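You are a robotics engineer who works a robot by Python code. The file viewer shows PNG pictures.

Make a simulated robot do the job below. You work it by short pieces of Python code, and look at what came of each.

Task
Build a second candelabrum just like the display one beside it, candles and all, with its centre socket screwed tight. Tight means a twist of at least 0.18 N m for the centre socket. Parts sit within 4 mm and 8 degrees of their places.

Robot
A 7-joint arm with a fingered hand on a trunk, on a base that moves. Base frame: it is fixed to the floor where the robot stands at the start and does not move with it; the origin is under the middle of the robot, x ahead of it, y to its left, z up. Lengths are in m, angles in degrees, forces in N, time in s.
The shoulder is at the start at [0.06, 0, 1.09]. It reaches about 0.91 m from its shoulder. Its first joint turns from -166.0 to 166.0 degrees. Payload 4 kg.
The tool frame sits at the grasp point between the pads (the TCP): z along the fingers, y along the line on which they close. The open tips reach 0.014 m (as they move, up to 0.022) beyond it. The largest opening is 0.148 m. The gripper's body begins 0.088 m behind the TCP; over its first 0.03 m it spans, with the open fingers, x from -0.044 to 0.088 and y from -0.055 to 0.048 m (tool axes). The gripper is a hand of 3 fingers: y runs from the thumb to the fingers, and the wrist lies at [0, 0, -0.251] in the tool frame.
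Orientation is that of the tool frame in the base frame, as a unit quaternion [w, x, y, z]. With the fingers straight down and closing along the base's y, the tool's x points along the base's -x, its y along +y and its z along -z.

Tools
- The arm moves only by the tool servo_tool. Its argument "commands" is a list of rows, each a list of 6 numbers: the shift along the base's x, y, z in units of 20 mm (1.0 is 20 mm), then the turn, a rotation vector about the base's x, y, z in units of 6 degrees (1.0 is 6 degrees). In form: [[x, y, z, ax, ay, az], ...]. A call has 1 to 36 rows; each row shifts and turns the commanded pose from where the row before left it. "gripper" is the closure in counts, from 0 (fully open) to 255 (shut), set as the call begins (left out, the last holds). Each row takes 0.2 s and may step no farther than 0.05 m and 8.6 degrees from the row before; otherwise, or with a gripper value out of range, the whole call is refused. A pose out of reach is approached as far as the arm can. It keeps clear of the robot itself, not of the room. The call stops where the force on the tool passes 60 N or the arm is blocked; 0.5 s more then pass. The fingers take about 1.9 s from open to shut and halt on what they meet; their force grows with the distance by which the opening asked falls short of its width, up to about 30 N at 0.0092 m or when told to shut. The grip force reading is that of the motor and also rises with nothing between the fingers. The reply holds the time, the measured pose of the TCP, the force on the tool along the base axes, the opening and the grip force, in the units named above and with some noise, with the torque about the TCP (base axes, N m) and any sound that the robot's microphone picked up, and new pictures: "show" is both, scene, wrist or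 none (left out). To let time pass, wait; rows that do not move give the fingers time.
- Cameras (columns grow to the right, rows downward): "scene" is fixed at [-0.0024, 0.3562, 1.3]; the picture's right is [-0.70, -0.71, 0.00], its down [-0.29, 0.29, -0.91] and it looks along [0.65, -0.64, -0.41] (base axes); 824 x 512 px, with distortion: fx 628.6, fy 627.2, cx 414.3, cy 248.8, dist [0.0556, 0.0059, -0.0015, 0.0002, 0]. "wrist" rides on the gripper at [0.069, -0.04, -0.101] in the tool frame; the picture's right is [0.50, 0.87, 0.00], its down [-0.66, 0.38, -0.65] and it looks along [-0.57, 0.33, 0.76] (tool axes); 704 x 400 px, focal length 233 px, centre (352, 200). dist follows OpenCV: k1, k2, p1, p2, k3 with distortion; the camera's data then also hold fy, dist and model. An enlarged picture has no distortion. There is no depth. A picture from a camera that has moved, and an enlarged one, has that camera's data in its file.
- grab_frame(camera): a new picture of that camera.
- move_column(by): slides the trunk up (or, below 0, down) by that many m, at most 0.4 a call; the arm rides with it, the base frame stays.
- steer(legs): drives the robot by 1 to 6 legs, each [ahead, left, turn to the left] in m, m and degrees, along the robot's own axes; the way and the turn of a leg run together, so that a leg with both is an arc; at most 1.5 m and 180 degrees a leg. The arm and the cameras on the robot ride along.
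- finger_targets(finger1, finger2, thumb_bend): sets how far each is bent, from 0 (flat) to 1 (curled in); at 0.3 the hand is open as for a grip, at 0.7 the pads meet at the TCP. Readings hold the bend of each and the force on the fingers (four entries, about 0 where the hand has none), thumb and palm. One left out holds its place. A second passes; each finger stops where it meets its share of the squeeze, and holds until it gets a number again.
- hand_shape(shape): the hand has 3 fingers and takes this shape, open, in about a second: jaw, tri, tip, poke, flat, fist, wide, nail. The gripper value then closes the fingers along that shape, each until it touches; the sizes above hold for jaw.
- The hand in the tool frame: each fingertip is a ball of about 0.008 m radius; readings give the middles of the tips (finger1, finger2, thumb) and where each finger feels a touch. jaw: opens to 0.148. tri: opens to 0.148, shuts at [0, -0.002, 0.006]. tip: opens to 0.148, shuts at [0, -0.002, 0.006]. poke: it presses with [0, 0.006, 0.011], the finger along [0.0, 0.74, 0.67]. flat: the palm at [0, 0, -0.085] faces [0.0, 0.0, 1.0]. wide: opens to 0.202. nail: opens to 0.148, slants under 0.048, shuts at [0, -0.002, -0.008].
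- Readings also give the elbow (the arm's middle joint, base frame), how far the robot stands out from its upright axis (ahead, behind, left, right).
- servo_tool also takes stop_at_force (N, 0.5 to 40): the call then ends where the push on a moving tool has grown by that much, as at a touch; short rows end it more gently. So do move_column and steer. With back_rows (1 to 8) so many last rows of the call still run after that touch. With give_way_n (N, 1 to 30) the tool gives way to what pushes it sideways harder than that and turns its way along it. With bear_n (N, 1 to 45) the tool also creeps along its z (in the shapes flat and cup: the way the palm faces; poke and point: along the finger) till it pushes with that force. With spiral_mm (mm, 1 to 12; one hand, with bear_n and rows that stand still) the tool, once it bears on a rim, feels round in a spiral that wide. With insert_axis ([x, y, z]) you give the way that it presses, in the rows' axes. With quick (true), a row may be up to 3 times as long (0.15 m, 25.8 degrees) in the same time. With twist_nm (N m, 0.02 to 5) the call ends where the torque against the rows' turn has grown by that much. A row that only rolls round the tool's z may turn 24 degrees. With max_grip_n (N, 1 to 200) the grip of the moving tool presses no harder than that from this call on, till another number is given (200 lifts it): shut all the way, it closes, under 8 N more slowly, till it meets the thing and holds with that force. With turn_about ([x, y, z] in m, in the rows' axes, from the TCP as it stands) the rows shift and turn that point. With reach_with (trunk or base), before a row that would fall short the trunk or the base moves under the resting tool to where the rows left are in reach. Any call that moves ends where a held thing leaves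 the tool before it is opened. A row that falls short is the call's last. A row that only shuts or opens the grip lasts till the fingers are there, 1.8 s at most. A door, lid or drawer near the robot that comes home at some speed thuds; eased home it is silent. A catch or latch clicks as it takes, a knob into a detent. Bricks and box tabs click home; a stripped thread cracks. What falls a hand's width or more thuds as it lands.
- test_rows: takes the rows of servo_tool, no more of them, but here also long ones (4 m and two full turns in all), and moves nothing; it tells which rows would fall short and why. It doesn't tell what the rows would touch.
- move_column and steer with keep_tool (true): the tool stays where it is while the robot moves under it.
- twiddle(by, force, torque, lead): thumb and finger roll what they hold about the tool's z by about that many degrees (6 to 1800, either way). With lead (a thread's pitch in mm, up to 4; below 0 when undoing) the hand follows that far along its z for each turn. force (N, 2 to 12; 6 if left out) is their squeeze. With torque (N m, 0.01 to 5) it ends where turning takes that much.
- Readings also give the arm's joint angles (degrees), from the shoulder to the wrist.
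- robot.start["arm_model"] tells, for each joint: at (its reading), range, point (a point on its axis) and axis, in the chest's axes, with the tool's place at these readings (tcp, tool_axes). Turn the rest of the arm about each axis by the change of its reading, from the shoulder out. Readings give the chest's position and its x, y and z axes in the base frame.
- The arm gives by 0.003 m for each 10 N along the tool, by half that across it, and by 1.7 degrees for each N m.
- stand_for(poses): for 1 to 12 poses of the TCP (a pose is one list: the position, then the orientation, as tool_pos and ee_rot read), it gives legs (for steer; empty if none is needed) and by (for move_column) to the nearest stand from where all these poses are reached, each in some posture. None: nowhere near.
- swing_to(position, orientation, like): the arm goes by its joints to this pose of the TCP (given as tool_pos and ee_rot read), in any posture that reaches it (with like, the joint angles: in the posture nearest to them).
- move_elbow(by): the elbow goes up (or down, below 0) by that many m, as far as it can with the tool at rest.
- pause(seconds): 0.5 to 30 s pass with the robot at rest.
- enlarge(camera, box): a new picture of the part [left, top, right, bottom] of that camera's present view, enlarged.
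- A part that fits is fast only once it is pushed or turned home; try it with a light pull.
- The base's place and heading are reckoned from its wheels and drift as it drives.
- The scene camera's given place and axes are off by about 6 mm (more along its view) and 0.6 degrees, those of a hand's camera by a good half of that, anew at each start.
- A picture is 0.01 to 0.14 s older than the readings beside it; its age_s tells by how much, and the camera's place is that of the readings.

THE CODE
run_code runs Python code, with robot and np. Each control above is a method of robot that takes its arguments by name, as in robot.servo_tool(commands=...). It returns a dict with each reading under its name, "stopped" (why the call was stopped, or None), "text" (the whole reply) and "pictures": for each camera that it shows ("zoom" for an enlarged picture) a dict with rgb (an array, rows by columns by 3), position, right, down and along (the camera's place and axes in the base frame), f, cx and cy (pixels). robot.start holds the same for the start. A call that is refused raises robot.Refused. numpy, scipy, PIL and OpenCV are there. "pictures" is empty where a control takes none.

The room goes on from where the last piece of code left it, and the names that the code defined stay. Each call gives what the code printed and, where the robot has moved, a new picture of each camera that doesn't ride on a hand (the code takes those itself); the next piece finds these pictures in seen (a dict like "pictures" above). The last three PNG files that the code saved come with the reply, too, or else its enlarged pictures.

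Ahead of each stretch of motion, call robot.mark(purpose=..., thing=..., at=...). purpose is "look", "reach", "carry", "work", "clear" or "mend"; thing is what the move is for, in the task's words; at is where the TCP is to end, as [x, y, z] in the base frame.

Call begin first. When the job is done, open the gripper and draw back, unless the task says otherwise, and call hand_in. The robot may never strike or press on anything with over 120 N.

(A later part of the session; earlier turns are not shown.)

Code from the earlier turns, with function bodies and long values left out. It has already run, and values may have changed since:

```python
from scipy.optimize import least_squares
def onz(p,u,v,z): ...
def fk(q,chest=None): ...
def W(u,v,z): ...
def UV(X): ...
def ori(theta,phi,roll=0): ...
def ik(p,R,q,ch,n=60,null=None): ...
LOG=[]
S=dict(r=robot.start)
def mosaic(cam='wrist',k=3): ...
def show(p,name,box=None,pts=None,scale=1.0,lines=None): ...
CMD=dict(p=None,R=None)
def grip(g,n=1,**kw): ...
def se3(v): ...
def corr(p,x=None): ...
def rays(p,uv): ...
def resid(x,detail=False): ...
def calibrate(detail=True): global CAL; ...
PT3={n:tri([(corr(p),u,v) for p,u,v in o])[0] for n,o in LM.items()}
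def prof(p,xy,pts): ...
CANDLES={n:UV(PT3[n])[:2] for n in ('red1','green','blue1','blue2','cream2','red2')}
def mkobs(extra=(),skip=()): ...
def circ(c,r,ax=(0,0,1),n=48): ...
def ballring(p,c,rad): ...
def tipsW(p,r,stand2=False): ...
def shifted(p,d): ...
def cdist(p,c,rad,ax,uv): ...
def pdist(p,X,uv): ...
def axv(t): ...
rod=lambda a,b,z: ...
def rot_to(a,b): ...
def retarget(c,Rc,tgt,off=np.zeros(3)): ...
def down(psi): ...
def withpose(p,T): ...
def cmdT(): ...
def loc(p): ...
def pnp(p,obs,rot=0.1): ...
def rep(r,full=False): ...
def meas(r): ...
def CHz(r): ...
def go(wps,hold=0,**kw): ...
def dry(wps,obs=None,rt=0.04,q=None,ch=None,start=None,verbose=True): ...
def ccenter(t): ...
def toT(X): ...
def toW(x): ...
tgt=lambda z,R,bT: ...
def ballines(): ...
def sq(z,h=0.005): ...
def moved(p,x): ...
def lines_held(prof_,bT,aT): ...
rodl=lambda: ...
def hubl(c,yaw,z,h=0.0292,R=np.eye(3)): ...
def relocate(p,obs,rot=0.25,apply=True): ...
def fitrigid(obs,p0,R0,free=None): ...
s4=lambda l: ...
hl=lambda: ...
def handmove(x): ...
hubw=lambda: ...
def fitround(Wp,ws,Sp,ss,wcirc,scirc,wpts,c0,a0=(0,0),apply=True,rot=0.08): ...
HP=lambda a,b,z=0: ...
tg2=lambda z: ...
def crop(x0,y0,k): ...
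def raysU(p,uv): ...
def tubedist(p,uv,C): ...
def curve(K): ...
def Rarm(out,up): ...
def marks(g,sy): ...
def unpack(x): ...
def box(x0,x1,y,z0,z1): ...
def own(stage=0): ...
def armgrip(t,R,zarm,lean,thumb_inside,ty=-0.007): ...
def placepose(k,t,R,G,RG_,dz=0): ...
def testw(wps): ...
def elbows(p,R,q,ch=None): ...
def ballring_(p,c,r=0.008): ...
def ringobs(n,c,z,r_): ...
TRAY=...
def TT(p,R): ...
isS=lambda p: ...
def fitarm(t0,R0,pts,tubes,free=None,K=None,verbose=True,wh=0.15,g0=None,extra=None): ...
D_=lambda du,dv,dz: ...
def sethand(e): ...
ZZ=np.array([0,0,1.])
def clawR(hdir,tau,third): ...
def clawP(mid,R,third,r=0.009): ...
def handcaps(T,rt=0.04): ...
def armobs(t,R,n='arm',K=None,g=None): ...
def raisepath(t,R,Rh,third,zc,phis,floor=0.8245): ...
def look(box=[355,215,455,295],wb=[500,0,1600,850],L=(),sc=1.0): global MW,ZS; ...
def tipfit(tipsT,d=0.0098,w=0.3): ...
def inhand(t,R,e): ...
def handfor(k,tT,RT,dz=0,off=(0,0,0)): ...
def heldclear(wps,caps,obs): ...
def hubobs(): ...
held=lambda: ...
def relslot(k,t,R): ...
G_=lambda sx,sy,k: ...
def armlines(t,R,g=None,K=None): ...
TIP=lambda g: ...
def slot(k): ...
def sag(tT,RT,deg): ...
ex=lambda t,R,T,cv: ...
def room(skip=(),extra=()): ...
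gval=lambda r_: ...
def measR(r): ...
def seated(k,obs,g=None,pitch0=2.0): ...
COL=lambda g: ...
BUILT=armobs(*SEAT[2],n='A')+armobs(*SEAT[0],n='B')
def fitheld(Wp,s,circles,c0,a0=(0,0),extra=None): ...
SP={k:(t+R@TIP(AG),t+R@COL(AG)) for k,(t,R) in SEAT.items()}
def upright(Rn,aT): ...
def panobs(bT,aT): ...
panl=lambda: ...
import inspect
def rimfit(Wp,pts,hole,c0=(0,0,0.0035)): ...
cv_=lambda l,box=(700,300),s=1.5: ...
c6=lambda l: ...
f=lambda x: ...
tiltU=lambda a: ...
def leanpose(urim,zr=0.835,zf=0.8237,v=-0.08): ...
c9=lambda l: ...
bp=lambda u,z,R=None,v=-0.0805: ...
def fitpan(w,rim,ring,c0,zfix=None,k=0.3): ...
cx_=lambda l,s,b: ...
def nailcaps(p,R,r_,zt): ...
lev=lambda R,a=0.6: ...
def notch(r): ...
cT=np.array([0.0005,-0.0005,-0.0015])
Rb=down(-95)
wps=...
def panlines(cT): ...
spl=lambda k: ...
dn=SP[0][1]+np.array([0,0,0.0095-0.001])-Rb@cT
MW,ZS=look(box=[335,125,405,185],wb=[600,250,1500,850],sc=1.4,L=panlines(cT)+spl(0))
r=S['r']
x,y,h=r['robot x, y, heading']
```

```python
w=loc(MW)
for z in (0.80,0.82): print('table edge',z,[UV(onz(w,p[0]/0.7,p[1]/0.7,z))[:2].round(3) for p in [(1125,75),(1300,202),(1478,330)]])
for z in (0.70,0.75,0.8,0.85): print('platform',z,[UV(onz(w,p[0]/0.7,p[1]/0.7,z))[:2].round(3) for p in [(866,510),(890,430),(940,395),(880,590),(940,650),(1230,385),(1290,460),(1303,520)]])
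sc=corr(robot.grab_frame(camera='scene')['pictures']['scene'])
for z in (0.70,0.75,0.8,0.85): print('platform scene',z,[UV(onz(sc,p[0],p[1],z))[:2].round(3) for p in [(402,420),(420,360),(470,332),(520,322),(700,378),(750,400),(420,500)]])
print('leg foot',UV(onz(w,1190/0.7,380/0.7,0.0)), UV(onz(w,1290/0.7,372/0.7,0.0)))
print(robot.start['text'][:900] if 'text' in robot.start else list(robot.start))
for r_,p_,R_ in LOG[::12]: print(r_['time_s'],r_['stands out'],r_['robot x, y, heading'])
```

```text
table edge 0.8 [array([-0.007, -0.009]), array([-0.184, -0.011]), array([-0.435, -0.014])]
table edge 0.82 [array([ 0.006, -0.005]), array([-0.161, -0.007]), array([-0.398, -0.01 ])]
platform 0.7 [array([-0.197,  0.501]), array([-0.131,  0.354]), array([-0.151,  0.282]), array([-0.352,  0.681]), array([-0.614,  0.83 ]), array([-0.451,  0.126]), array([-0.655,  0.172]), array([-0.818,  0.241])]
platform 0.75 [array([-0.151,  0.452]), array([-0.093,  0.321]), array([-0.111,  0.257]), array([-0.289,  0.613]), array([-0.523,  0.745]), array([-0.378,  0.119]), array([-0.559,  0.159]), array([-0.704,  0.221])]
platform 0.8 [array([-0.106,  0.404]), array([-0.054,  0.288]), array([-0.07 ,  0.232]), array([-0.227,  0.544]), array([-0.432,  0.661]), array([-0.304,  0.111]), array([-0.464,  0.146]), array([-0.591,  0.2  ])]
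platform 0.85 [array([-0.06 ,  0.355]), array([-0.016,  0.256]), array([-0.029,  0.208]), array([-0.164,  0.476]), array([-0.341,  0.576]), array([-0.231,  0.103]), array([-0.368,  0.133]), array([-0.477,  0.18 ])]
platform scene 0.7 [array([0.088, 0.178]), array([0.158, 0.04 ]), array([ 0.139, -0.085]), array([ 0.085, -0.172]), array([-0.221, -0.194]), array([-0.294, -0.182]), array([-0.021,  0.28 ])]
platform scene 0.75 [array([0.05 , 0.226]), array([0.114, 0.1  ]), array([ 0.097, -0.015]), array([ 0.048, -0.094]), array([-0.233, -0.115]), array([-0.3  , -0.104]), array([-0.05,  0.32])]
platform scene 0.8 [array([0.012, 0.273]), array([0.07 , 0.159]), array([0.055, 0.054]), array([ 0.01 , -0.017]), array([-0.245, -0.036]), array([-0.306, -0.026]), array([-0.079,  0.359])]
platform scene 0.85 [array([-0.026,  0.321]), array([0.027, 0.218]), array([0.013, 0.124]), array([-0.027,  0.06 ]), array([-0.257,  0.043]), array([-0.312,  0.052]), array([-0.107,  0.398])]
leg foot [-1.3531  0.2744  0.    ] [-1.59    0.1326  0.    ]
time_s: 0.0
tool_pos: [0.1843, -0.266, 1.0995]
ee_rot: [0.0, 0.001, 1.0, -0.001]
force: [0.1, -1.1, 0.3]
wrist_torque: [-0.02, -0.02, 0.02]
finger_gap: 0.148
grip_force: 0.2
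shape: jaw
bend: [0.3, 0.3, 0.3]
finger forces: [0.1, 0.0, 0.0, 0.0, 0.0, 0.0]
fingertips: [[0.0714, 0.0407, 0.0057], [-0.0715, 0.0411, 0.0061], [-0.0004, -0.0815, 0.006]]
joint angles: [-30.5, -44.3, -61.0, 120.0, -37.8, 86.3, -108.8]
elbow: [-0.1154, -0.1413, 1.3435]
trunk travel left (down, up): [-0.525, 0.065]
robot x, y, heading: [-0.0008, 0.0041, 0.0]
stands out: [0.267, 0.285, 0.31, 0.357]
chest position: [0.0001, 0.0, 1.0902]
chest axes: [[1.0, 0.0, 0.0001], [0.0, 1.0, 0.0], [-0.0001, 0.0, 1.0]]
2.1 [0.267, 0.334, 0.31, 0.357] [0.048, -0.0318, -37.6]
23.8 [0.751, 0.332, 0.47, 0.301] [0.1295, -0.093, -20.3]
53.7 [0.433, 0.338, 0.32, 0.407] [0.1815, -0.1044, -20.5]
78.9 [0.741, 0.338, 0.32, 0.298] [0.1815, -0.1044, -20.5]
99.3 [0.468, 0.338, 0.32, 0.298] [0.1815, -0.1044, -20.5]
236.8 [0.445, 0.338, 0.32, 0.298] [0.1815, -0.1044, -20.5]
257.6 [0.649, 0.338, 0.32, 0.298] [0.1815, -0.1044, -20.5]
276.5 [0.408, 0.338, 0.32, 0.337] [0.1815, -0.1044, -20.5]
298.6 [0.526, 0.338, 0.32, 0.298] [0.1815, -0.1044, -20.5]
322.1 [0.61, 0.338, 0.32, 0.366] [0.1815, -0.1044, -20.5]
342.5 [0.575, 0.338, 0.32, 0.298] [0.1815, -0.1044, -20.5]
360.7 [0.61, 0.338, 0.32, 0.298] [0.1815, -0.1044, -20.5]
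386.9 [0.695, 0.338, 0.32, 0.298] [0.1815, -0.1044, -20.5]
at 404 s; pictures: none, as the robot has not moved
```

```python
def fing(p,R,r_,shape='nail'):
    zt=0.006 if (shape!='nail' or r_>=0.044) else max(-0.0085,0.006-(0.044-r_)*1.17)
    sl=np.radians(45+35*(0.006-zt)/0.0145); c=[]
    for n,d in (('f1',(0.866,0.5)),('f2',(-0.866,0.5)),('th',(0,-1))):
        P=lambda a,z:p+R@np.array([d[0]*a,d[1]*a,z]); a1=r_+0.019*np.sin(sl); z1=zt-0.019*np.cos(sl)
        a2=a1+0.032*np.sin(sl-np.radians(40)-0.1*(r_/0.03-1)); z2=z1-0.028
        c+=[(n,P(a1,z1),P(r_,zt),0.009),(n+'m',P(a2,z2),P(a1,z1),0.0105),(n+'p',P(0.040,-0.10),P(a2,z2),0.012)]
    return c
def handcaps(T,rt=0.04):
    f=lambda v:T[:3,:3]@np.array(v)+T[:3,3]
    return [('wrist',f([0,0,-0.251]),f([0,0,-0.15]),0.04),('palm',f([0,0,-0.128]),f([0,0,-0.127]),0.04),('cam',f([0.04,-0.023,-0.125]),f([0.074,-0.043,-0.11]),0.02)]+[('palmrim',f([0.028*np.cos(a),0.031*np.sin(a),-0.106]),f([0.028*np.cos(a+0.785),0.031*np.sin(a+0.785),-0.106]),0.018) for a in np.arange(8)*0.785]+fing(T[:3,3],T[:3,:3],float(np.max(rt)),SH['s'])
SH={'s':'nail'}
def armcaps(q,ch,rt=0.04):
    T,p,a=fk(q,ch); return [('upper',p[1],p[3],0.055),('fore',p[3],p[5],0.04)]+handcaps(T,rt)
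def builtpan(k,name): 
    P=circ(SP[k][1]+ZZ*0.009,0.025,ZZ,10); return [(name,a,b_,0.002) for a,b_ in zip(P[:-1],P[1:])]
BUILT+=builtpan(0,'Bpan')
print([(o[0]) for o in TRAY]); print(PT3.keys())
sD=W(0.2755,-0.203,0.8605); Rg=down(-135)
gp=np.r_[sD[:2],0.8565-0.0085]
wps=[(CMD['p']+np.array([0,0,0.035]),Rb,0.1,0.015),(W(0.225,0.02,1.09),down(-110),0.22,0.05),(gp+np.array([0,0,0.09]),Rg,0.22,0.04),(gp+np.array([0,0,0.028]),Rg,0.1)]
dry(wps,room(skip=('Bpan',)),rt=0.038); dry(wps+[(gp,Rg,0.05)],room(skip=('sD','Bpan')),rt=0.028)
```

```text
['sA', 'sA', 'sA', 'sA', 'sA', 'sA', 'sA', 'sA', 'sA', 'sA', 'sA', 'sA', 'sB', 'sB', 'sB', 'sB', 'sB', 'sB', 'sB', 'sB', 'sB', 'sB', 'sB', 'sB', 'sC', 'sC', 'sC', 'sC', 'sC', 'sC', 'sC', 'sC', 'sC', 'sC', 'sC', 'sC', 'sD', 'sD', 'sD', 'sD', 'sD', 'sD', 'sD', 'sD', 'sD', 'sD', 'sD', 'sD']
dict_keys(['vase', 'slot4', 'slot2', 'sC', 'sD', 'blk2', 'blk1', 'pan3', 'pan2', 'pan1', 'pan4', 'red1', 'green', 'blue2', 'cream2', 'blue1', 'red2', 'spike2', 'spike1', 'sA', 'cs', 'hubx', 'huby', 'hubY', 'stud0', 'tipA', 'ball', 'sB', 'tipB', 'Bbend', 'Bcollar', 'Bblock', 'Bpegend', 'Abend', 'Acollar', 'Ablock', 'Apegend'])
rows 16 ikerr 0.0000 clear 0.009 ('f1m', 'arm1') q_end [ 29.  79.  63.  35. 118. -85.  19.] elbow [-0.    -0.031  1.14 ] margin [116.  39.  52.  31.  28.  25. 142.] maxstep 11.0
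 test: every row is in reach
rows 18 ikerr 0.0000 clear 0.0005 ('f1m', 'arm1') q_end [ 29.  81.  63.  36. 118. -82.  19.] elbow [-0.001 -0.033  1.127] margin [116.  37.  52.  31.  28.  25. 142.] maxstep 13.0
 test: every row is in reach
at 404 s; pictures: scene
```

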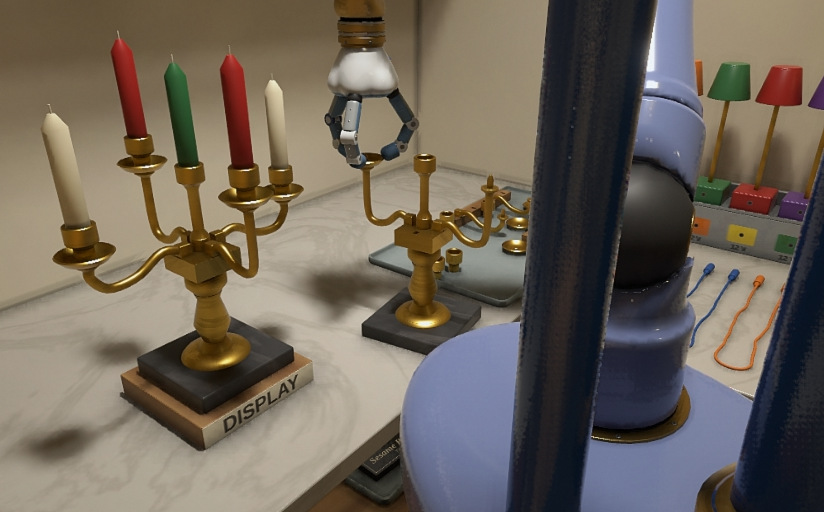

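```python
dry(wps,[o for o in room() if o[0] in('A','Acollar','hub','cup')],rt=0.038)
robot.mark(purpose='clear',thing='drip pan on the back high arm',at=[float(x) for x in wps[0][0]])
r=grip(gval(0.039),n=2,max_grip_n=10); print(r['bend'])
r=go([wps[0]])
robot.mark(purpose='reach',thing='candle socket',at=[float(x) for x in gp])
r=go(wps[1:],gripper=gval(0.028))
sock=lambda c:[circ(c,0.0145),circ(c,0.0112)]
MW,ZS=look(box=[335,125,405,185],wb=[500,100,1700,900],sc=1.05,L=sock(sD)+spl(0))
```

```text
rows 16 ikerr 0.0000 clear 0.0481 ('upper', 'A') q_end [ 29.  79.  63.  35. 118. -85.  19.] elbow [-0.    -0.031  1.14 ] margin [116.  39.  52.  31.  28.  25. 142.] maxstep 11.0
 test: every row is in reach
t 405.8 stop  | uv [0.1876 0.1263 1.0573] F [0.15, -0.05, 0.74] T [-0.02, 0.01, 0.0] gap 0.062 grip 0.0 ff [0.0, 0.0, 0.0, 0.1] 
  q [47.5, 45.4, 92.4, 104.1, 134.2, -82.1, 31.0] tips [[0.0344, 0.0188, 0.0002], [-0.0343, 0.0187, 0.0001], [0.0001, -0.0383, 0.0004]] touch None
[0.54, 0.55, 0.46]
t 406.7 stop  | uv [0.1884 0.128  1.0923] F [-0.3, 0.4, -1.1] T [0.01, 0.0, -0.02] gap 0.062 grip 0.1 ff [0.1, 0.0, 0.1, 0.1] 
  q [47.9, 43.3, 95.0, 99.9, 136.9, -86.4, 29.1] tips [[0.0344, 0.0188, 0.0002], [-0.0343, 0.0187, 0.0001], [0.0001, -0.0383, 0.0004]] touch None
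  cmd-meas mm [ 1.9 -1.3 -0.4] deg [-0.07  0.2  -0.42]
t 409.9 stop  | uv [ 0.274  -0.2015  0.876 ] F [-0.6, 0.4, -0.4] T [0.02, -0.02, 0.0] gap 0.0411 grip 0.0 ff [0.0, 0.0, 0.0, 0.0] 
  q [29.5, 78.2, 62.8, 36.8, 118.8, -84.1, 19.5] tips [[0.0245, 0.0142, -0.008], [-0.0253, 0.0142, -0.0078], [-0.0008, -0.0288, -0.0077]] touch None
  cmd-meas mm [ 1.7 -0.6 -0.1] deg [-0.11  0.26 -0.37]
at 410 s; pictures: scene, m.png, z.png
```

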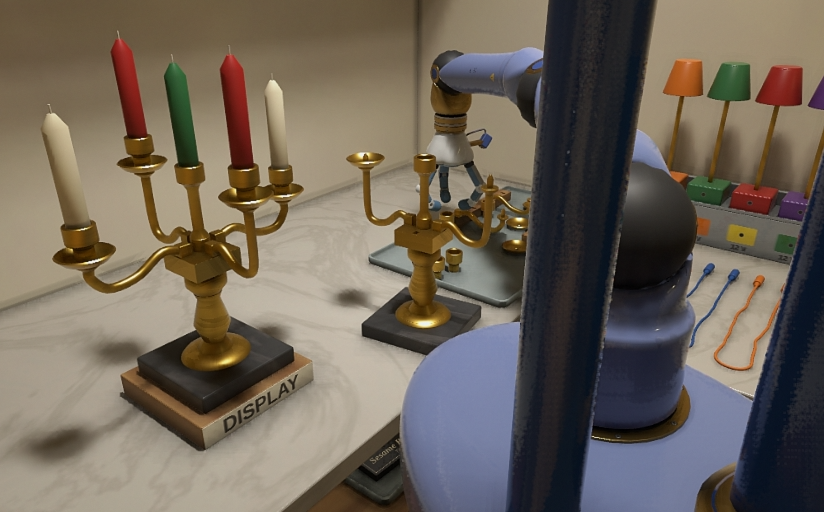

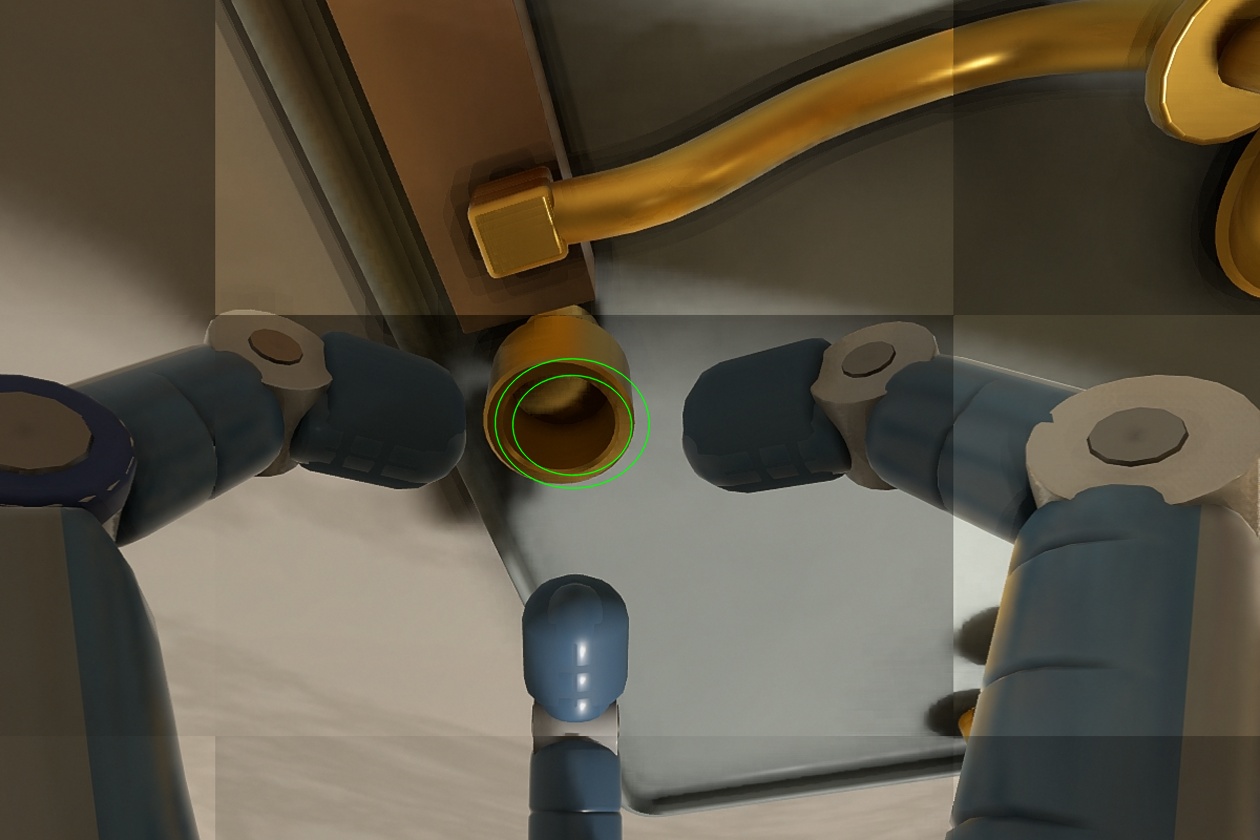

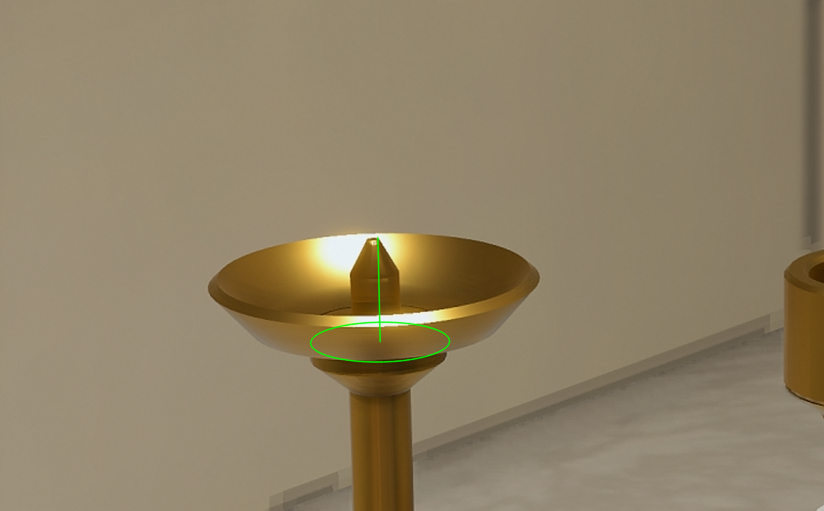

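```python
def fitsock(w,outer,inner,c0,z=0.8605,k=2):
    f=lambda x:np.r_[cdist(w,x-ZZ*0.0006,0.0144,ZZ,outer),cdist(w,x,0.0116,ZZ,inner),(x[2]-z)*k]*1000
    rr=least_squares(f,c0,x_scale=0.001); print('socket top',UV(rr.x).round(4),rr.fun.round(1)); return rr.x
b=(500,100)
sD=fitsock(loc(MW),cx_([(484,420),(505,463),(558,485),(612,462),(632,422),(558,359)],1.05,b),cx_([(501,422),(558,373),(616,422),(558,471)],1.05,b),sD)
MD=loc(MW)
gp=np.r_[sD[:2],0.8565-0.0085]
r=go([(gp+np.array([0,0,0.018]),Rg,0.06,0.005),(gp,Rg,0.05)],stop_at_force=3)
r=grip(255,n=5,max_grip_n=9); notch(r)
MW=mosaic(); show(loc(MW),'m.png',box=[600,250,1500,850],scale=1.4,lines=sock(sD))
```

```text
socket top [ 0.278  -0.204   0.8604] [-0.4 -0.3  0.1 -0.6 -0.4 -0.6 -0.9 -0.3 -0.7 -0.8 -0.2]
t 411.5 stop  | uv [ 0.2757 -0.203   0.8479] F [1.0, -0.1, 0.5] T [-0.02, -0.03, 0.02] gap 0.0411 grip 0.1 ff [0.1, 0.0, 0.0, 0.0] 
  q [29.1, 80.7, 62.1, 36.4, 118.1, -81.8, 19.5] tips [[0.0245, 0.0142, -0.008], [-0.0253, 0.0142, -0.0078], [-0.0008, -0.0288, -0.0077]] touch None
  cmd-meas mm [ 2.7 -0.6  0.3] deg [-0.17  0.15 -0.23]
t 413.6 stop  | uv [ 0.2757 -0.2032  0.8482] F [0.06, -0.03, 0.02] T [-0.02, -0.01, 0.0] gap 0.0256 grip 9.4 ff [6.3, 7.1, 6.3, 0.1] 
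  q [29.1, 80.7, 62.1, 36.4, 118.1, -81.8, 19.5] tips [[0.0162, 0.0083, -0.0084], [-0.0176, 0.0102, -0.0092], [0.0002, -0.0208, -0.0093]] touch [[0.011, 0.0068, -0.0092], [-0.0136, 0.0072, -0.0095], [-0.0012, -0.015, -0.0088]]
  tip r 18.2 z -8.4 touch r 12.9 z -9.2  angle 9
  tip r 20.3 z -9.2 touch r 15.4 z -9.5  angle 3
  tip r 20.8 z -9.3 touch r 15.0 z -8.8  angle -5
at 414 s; pictures: scene, m.png
```

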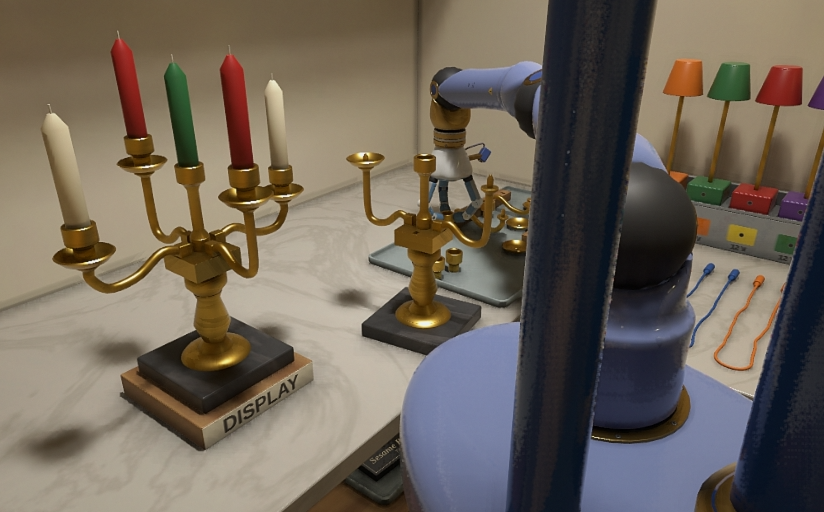

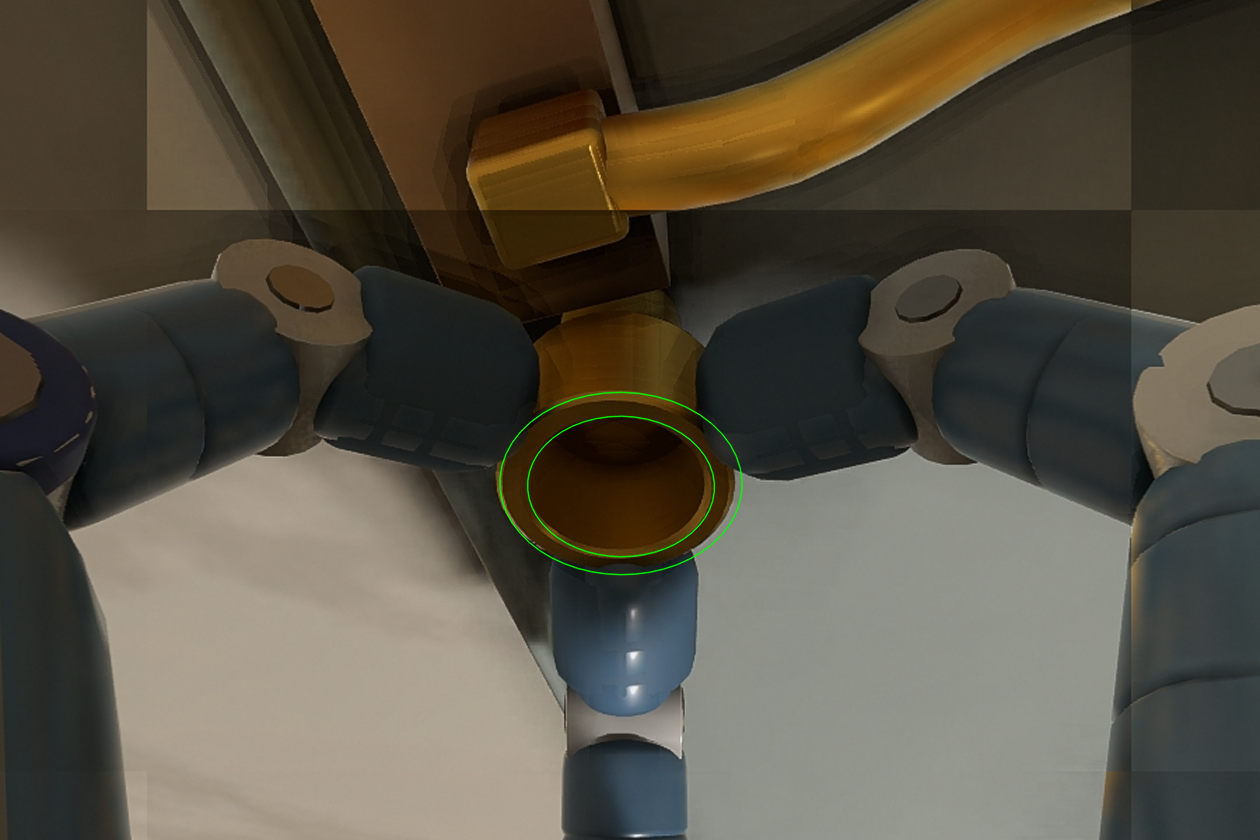

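```python
MD2=loc(MW)
SP[0]=tuple(x-np.array(ZS['right'])*np.array([1,1,0])*0.0006 for x in SP[0])
tT=toT(sD)+np.array([-0.0004,-0.0004,0]); fT=tT+np.array([0,0,0.0368]); print(tT,fT)
Rb=down(-95); hov=SP[0][0]+ZZ*0.007-Rb@fT
robot.mark(purpose='carry',thing='candle socket to the back high arm',at=[float(x) for x in hov])
wps=[(CMD['p']+ZZ*0.06,Rg,0.15,0.03),(W(0.23,0.03,1.125),down(-105),0.24,0.05),(hov+ZZ*0.014,Rb,0.15,0.012),(hov,Rb,0.06)]
RM=room(skip=('sD','arm1'))
dry(wps,RM,rt=0.02); heldclear(wps,[('sock',tT,fT-np.array([0,0,0.009]),0.011)],room(skip=('sD',)))
r=go(wps); notch(r)
socklines=lambda tT,fT:[circ(toW(tT),0.0144),circ(toW(fT),0.009),np.array([toW(tT),toW(fT)])]
MW,ZS=look(box=[330,105,410,180],wb=[600,250,1500,850],sc=1.4,L=socklines(tT,fT)+spl(0)+[circ(SP[0][1]+ZZ*0.0095,0.0264)])
```

```text
[-0.0004 -0.0004 -0.0124] [-0.0004 -0.0004  0.0244]
rows 15 ikerr 0.0000 clear 0.0222 ('th', 'rack') q_end [ 48.  42.  94.  99. 138. -86.  27.] elbow [-0.12   0.026  1.344] margin [116.  38.  52.  31.  25.  22. 145.] maxstep 13.0
 test: every row is in reach
 held clear (np.float64(0.0032), 'sock', 'B')
t 417.1 stop  | uv [0.1871 0.1265 1.0989] F [0.6, -0.7, -0.1] T [-0.02, 0.04, -0.02] gap 0.0255 grip 8.7 ff [5.9, 7.2, 6.4, 0.0] 
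  q [48.3, 41.7, 94.5, 99.1, 138.3, -86.5, 27.7] tips [[0.0162, 0.0083, -0.0084], [-0.0171, 0.0088, -0.0088], [0.0002, -0.0208, -0.0093]] touch [[0.0109, 0.0069, -0.0088], [-0.0129, 0.0067, -0.0087], [-0.0003, -0.0166, -0.0086]]
  cmd-meas mm [ 3.1  0.3 -0.1] deg [-0.33  0.23 -0.41]
  tip r 18.2 z -8.4 touch r 12.9 z -8.8  angle 4
  tip r 19.2 z -8.8 touch r 14.5 z -8.7  angle -1
  tip r 20.8 z -9.3 touch r 16.6 z -8.6  angle -9
at 417 s; pictures: scene, m.png, z.png
```

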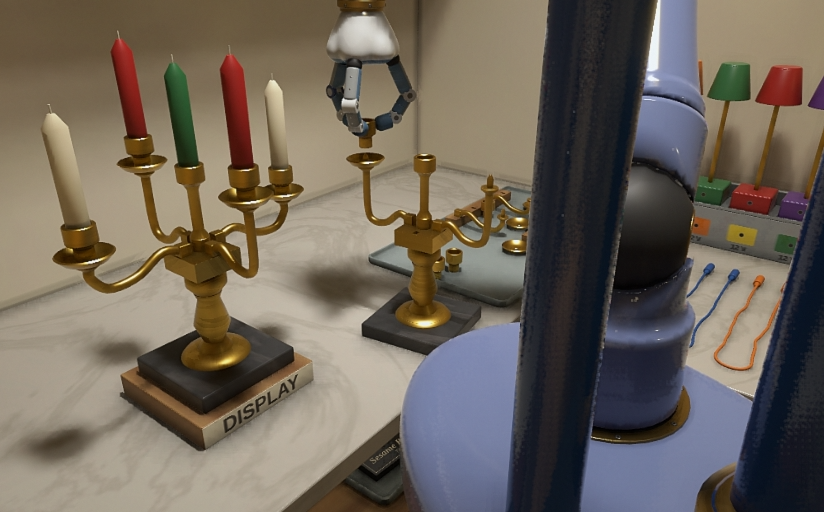

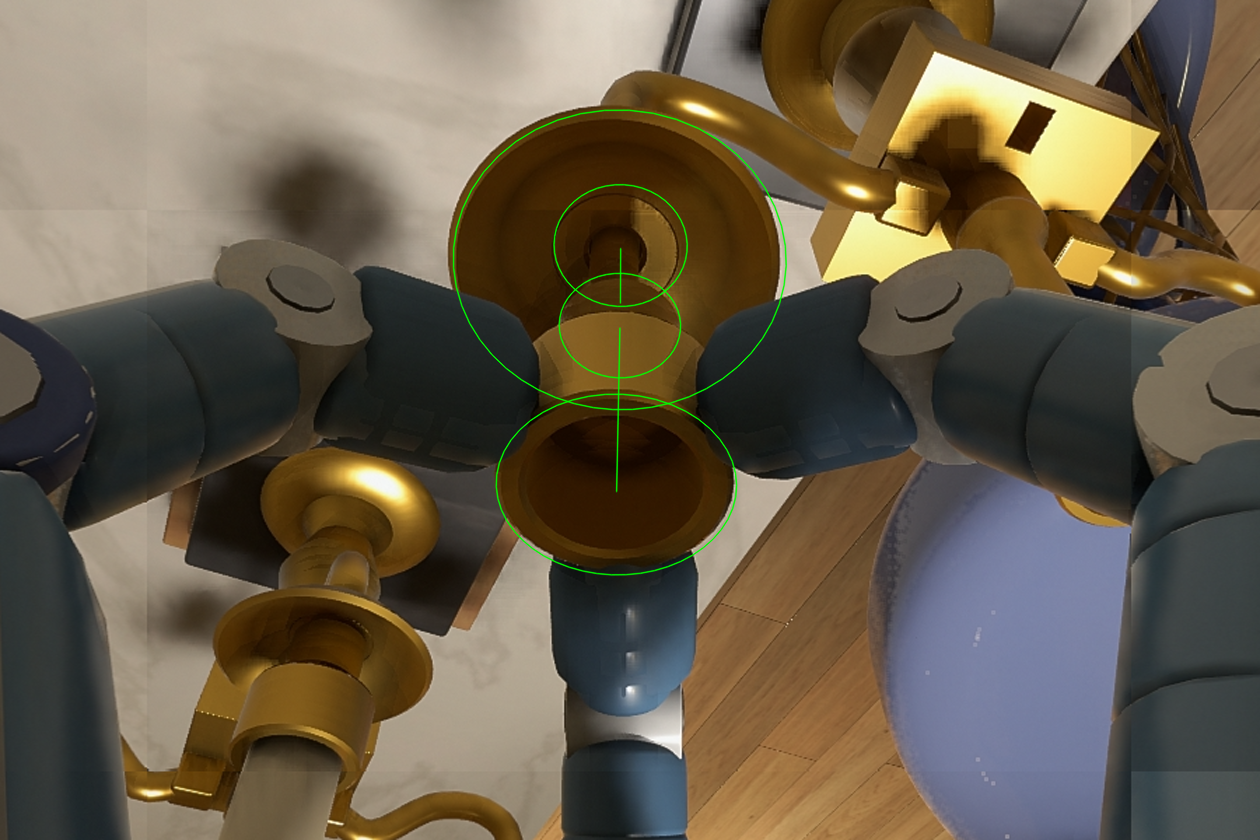

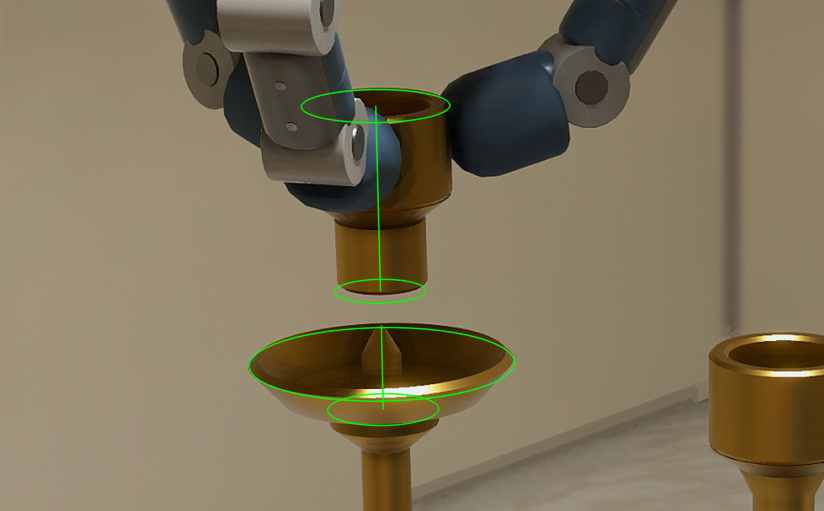

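```python
fT=tT+np.array([0,0,0.0352])
sh=-np.array(loc(MW)['right'])*0.0004
dn=SP[0][1]+ZZ*(0.0033-0.002)-Rb@fT+sh
r=go([(dn,Rb,0.025)],stop_at_force=3.0); notch(r); print(r['force'],'foot z',toW(fT)[2])
MW,ZS=look(box=[330,115,410,190],wb=[600,250,1500,850],sc=1.4,L=socklines(tT,fT)+spl(0))
```

```text
t 418.5 stop  | uv [0.1881 0.1267 1.0749] F [1.1, 0.3, 2.5] T [-0.03, 0.0, 0.02] gap 0.0259 grip 9.4 ff [6.0, 7.4, 7.5, 0.0] 
  q [47.8, 43.5, 93.3, 102.1, 136.2, -83.8, 29.5] tips [[0.0162, 0.0083, -0.0084], [-0.0171, 0.0088, -0.0088], [0.0002, -0.0208, -0.0093]] touch [[0.011, 0.0077, -0.0093], [-0.013, 0.0067, -0.0088], [-0.0011, -0.0164, -0.0077]]
  cmd-meas mm [ 2.8 -1.1 -0.7] deg [-0.23  0.17 -0.39]
  tip r 18.2 z -8.4 touch r 13.4 z -9.3  angle 11
  tip r 19.2 z -8.8 touch r 14.6 z -8.8  angle 0
  tip r 20.8 z -9.3 touch r 16.4 z -7.7  angle -20
[1.1, 0.3, 2.5] foot z 1.050979583502081
at 419 s; pictures: scene, m.png, z.png
```

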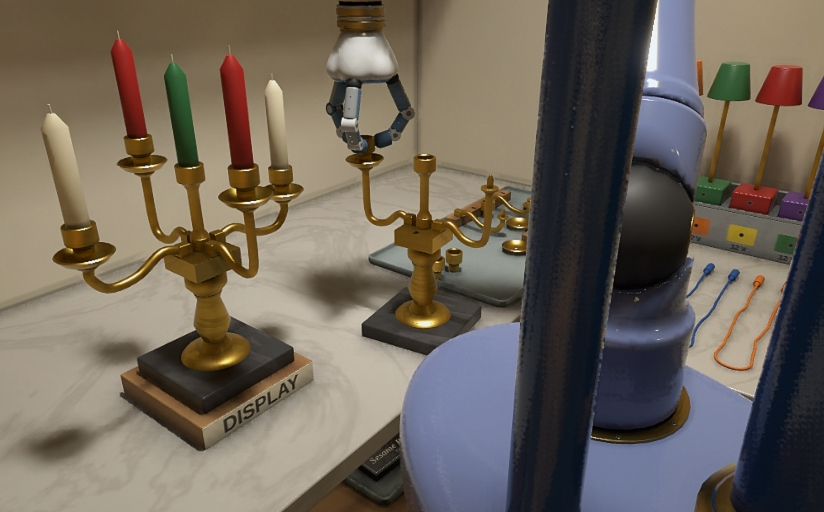

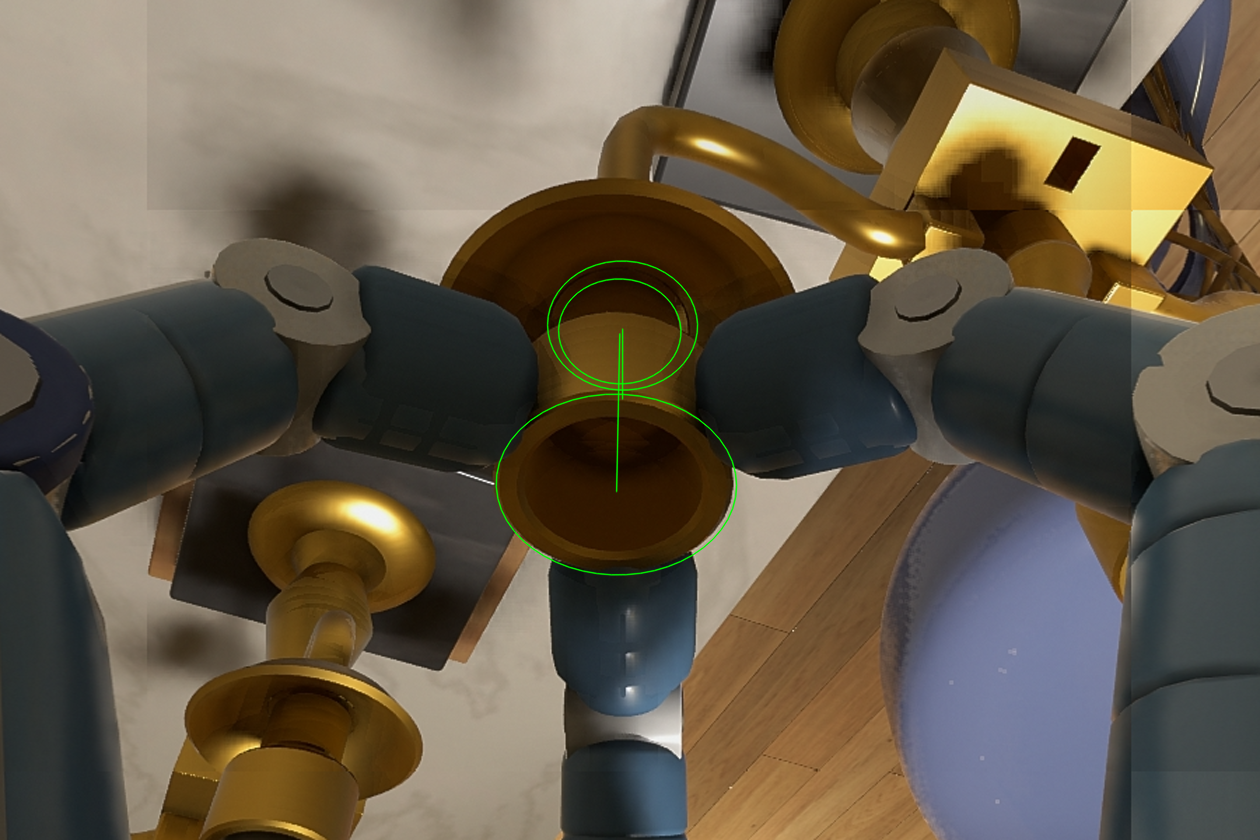

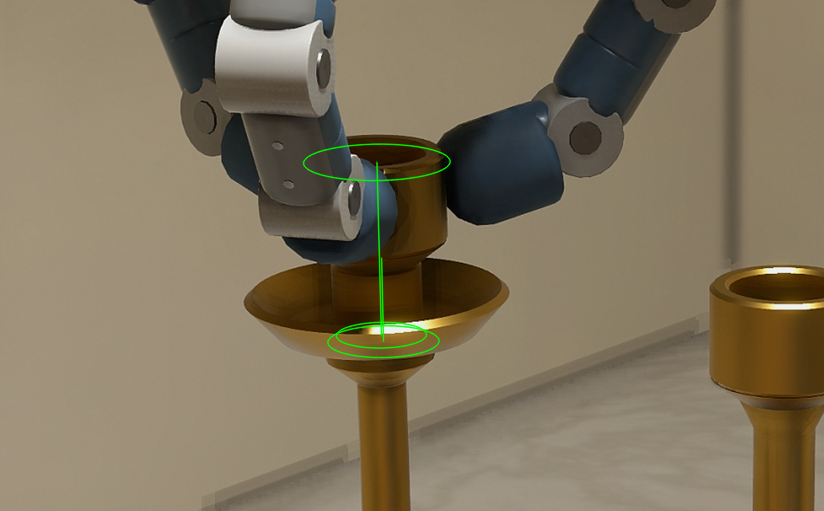

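```python
SOCK={0:SP[0][1]+ZZ*(0.0033+0.0352)}
BUILT+=[('Bsock',SOCK[0]-ZZ*0.025,SOCK[0]-ZZ*0.012,0.0145)]
TRAY[:]=[o for o in TRAY if o[0]!='sD']
print(CANDLES)
Rg=down(-146); cR=W(*CANDLES['red1'],0.945); gp=np.r_[cR[:2],0.921-0.0085]
up=(CMD['p']+ZZ*0.035,Rb,0.12,0.015)
wps=[up,(W(0.17,0.0,1.11),down(-115),0.24,0.05),(gp+ZZ*0.10,Rg,0.22,0.04),(gp+ZZ*0.05,Rg,0.1)]
dry(wps,room(skip=('Bsock','Bpan','B')),rt=0.028); dry(wps+[(gp,Rg,0.05)],room(skip=('red1','Bsock','Bpan','B')),rt=0.026)
```

```text
{'red1': array([ 0.1092, -0.2585]), 'green': array([ 0.1093, -0.3243]), 'blue1': array([ 0.1094, -0.3897]), 'blue2': array([ 0.0646, -0.292 ]), 'cream2': array([ 0.0649, -0.3567]), 'red2': array([ 0.0647, -0.4221]), 'cream1': array([ 0.1095, -0.4551])}
rows 15 ikerr 0.0000 clear 0.0182 ('f1', 'red1') q_end [ 59.  64.  69.  65. 123. -84.  27.] elbow [-0.158 -0.073  1.227] margin [103.  54.  52.  47.  26.  26. 143.] maxstep 7.0
 test: every row is in reach
rows 20 ikerr 0.0000 clear 0.0088 ('f1m', 'blue2') q_end [ 59.  67.  67.  68. 120. -79.  28.] elbow [-0.16  -0.081  1.207] margin [103.  51.  52.  47.  26.  26. 143.] maxstep 7.0
 test: every row is in reach
at 419 s; pictures: scene
```

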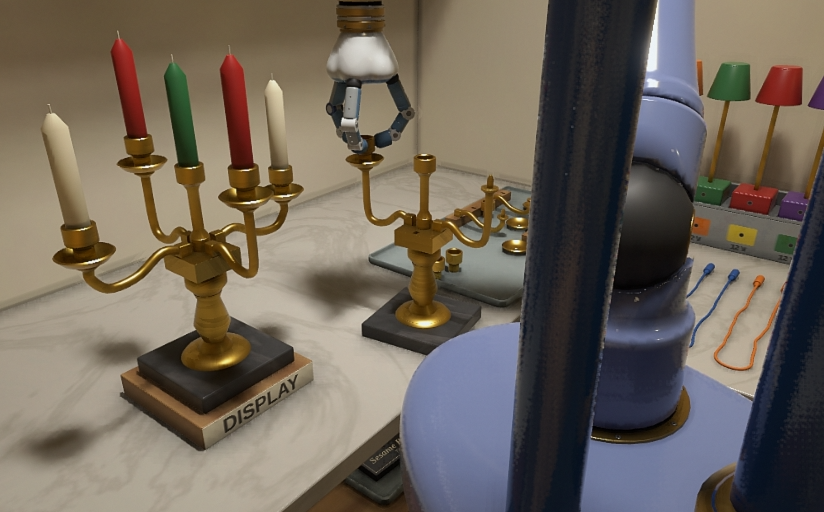

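```python
robot.mark(purpose='clear',thing='candle socket on the back high arm',at=[float(x) for x in up[0]])
r=grip(gval(0.027),n=1)
robot.mark(purpose='reach',thing='red candle',at=[float(x) for x in gp])
r=go(wps)
cand=lambda c:[circ(np.r_[c[:2],z],0.0105) for z in (0.845,0.925)]+[np.array([np.r_[c[:2],0.945],np.r_[c[:2],0.953]])]
MW,ZS=look(box=[330,115,410,190],wb=[400,0,1800,950],sc=0.95,L=cand(cR)+[circ(SOCK[0],0.0144)])
```

```text
t 419.9 stop  | uv [0.187  0.1263 1.0753] F [0.48, -0.07, 0.94] T [0.0, 0.04, -0.02] gap 0.0369 grip 0.1 ff [0.0, 0.0, 0.1, 0.1] 
  q [47.9, 43.6, 93.3, 102.2, 136.1, -83.8, 29.6] tips [[0.0234, 0.0133, -0.0089], [-0.0222, 0.0124, -0.0092], [0.0001, -0.0266, -0.0086]] touch None
t 423.6 stop  | uv [ 0.1063 -0.257   0.9624] F [-0.8, -0.1, -0.2] T [-0.01, -0.03, -0.01] gap 0.0377 grip 0.0 ff [0.1, 0.0, 0.0, 0.1] 
  q [59.0, 63.5, 68.9, 65.3, 122.7, -84.1, 26.8] tips [[0.0229, 0.0124, -0.0079], [-0.0242, 0.0141, -0.0086], [0.0001, -0.0266, -0.0086]] touch None
  cmd-meas mm [ 2.9 -0.7 -0.2] deg [-0.15  0.35 -0.11]
at 424 s; pictures: scene, m.png, z.png
```

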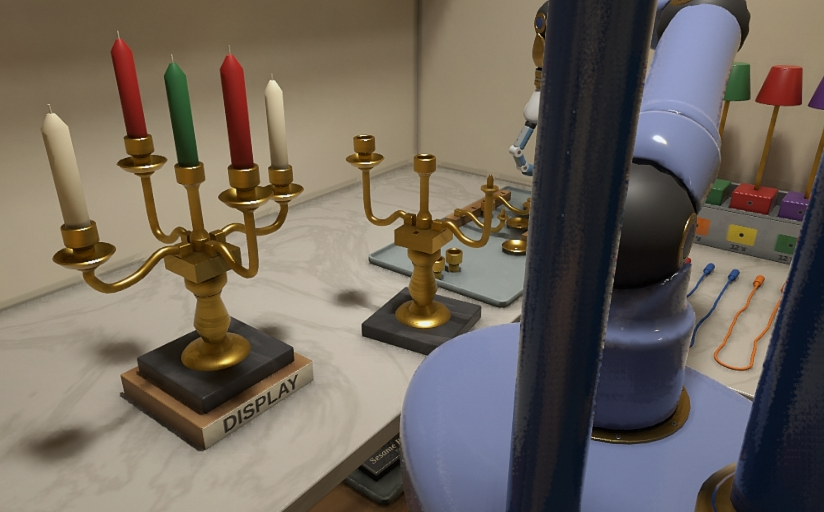

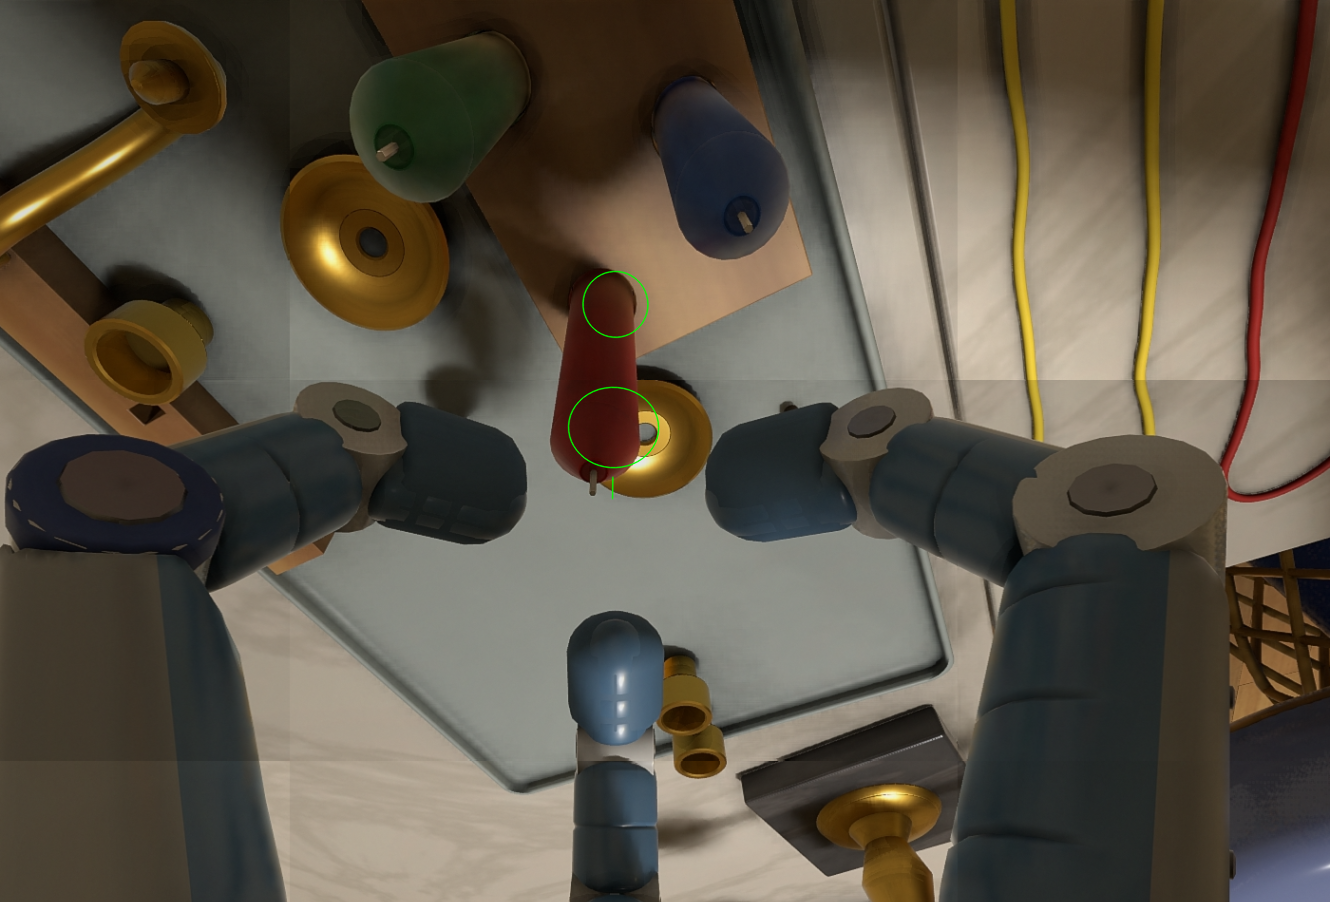

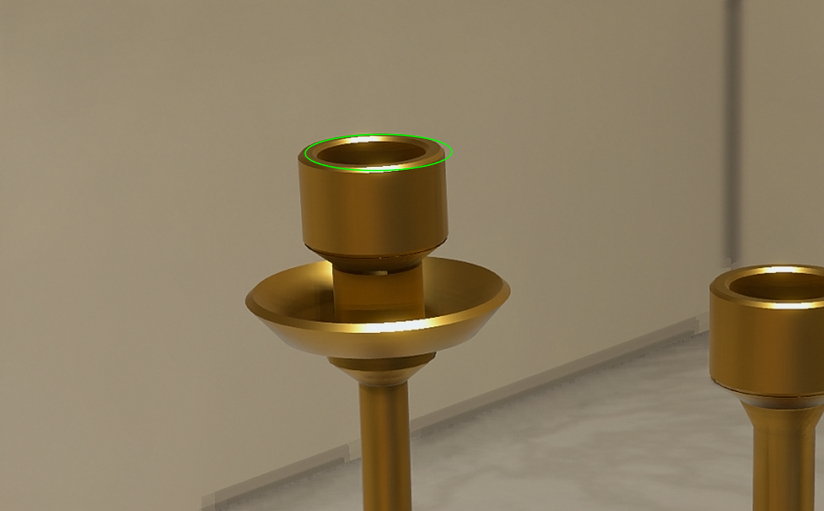

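```python
w=loc(MW); MC1=w; b=(400,0); P_=lambda p,z:UV(onz(w,*cx_([p],0.95,b)[0],z)).round(4)
print('red wick',P_((592,492),0.953),'top',P_((593,470),0.945),'foot',P_((602,303),0.845))
print('green wick',P_((381,157),0.953),'top',P_((394,148),0.945)); print('blue2 wick',P_((749,229),0.953),'top',P_((743,215),0.945))
print('pan3',P_((373,241),0.827),'pan2',P_((647,433),0.827),'spike2',P_((140,80),0.885),'collar2',P_((172,77),0.868),'sC',P_((132,362),0.859))
for z in (0.84,0.845,0.85): print(z,'rack corner',P_((812,273),z),P_((640,356),z),P_((560,357),z))
zw=loc(robot.enlarge(camera='wrist',box=[300,70,400,190])['pictures']['zoom']); zw['rgb']=np.clip((zw['rgb']/255.)**0.6*255,0,255)
c=onz(w,*cx_([(592,492)],0.95,b)[0],0.953); show(zw,'m.png',scale=1.8,lines=cand(c)+[circ(np.r_[c[:2],0.93],0.0105),circ(np.r_[c[:2],0.945],0.003)])
```

```text
red wick [ 0.1122 -0.2618  0.953 ] top [ 0.1122 -0.2619  0.945 ] foot [ 0.1128 -0.2611  0.845 ]
green wick [ 0.1123 -0.3261  0.953 ] top [ 0.1126 -0.326   0.945 ]
blue2 wick [ 0.0682 -0.2941  0.953 ] top [ 0.068 -0.294  0.945]
pan3 [ 0.1746 -0.3066  0.827 ] pan2 [ 0.1232 -0.2021  0.827 ] spike2 [ 0.1736 -0.3593  0.885 ] collar2 [ 0.1759 -0.3594  0.868 ] sC [ 0.2539 -0.3149  0.859 ]
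0.84 rack corner [ 0.0487 -0.2384  0.84  ] [ 0.1101 -0.2376  0.84  ] [ 0.1353 -0.2495  0.84  ]
0.845 rack corner [ 0.0493 -0.2404  0.845 ] [ 0.1093 -0.2396  0.845 ] [ 0.1339 -0.2513  0.845 ]
0.85 rack corner [ 0.0499 -0.2424  0.85  ] [ 0.1085 -0.2416  0.85  ] [ 0.1325 -0.253   0.85  ]
at 424 s; pictures: m.png
```

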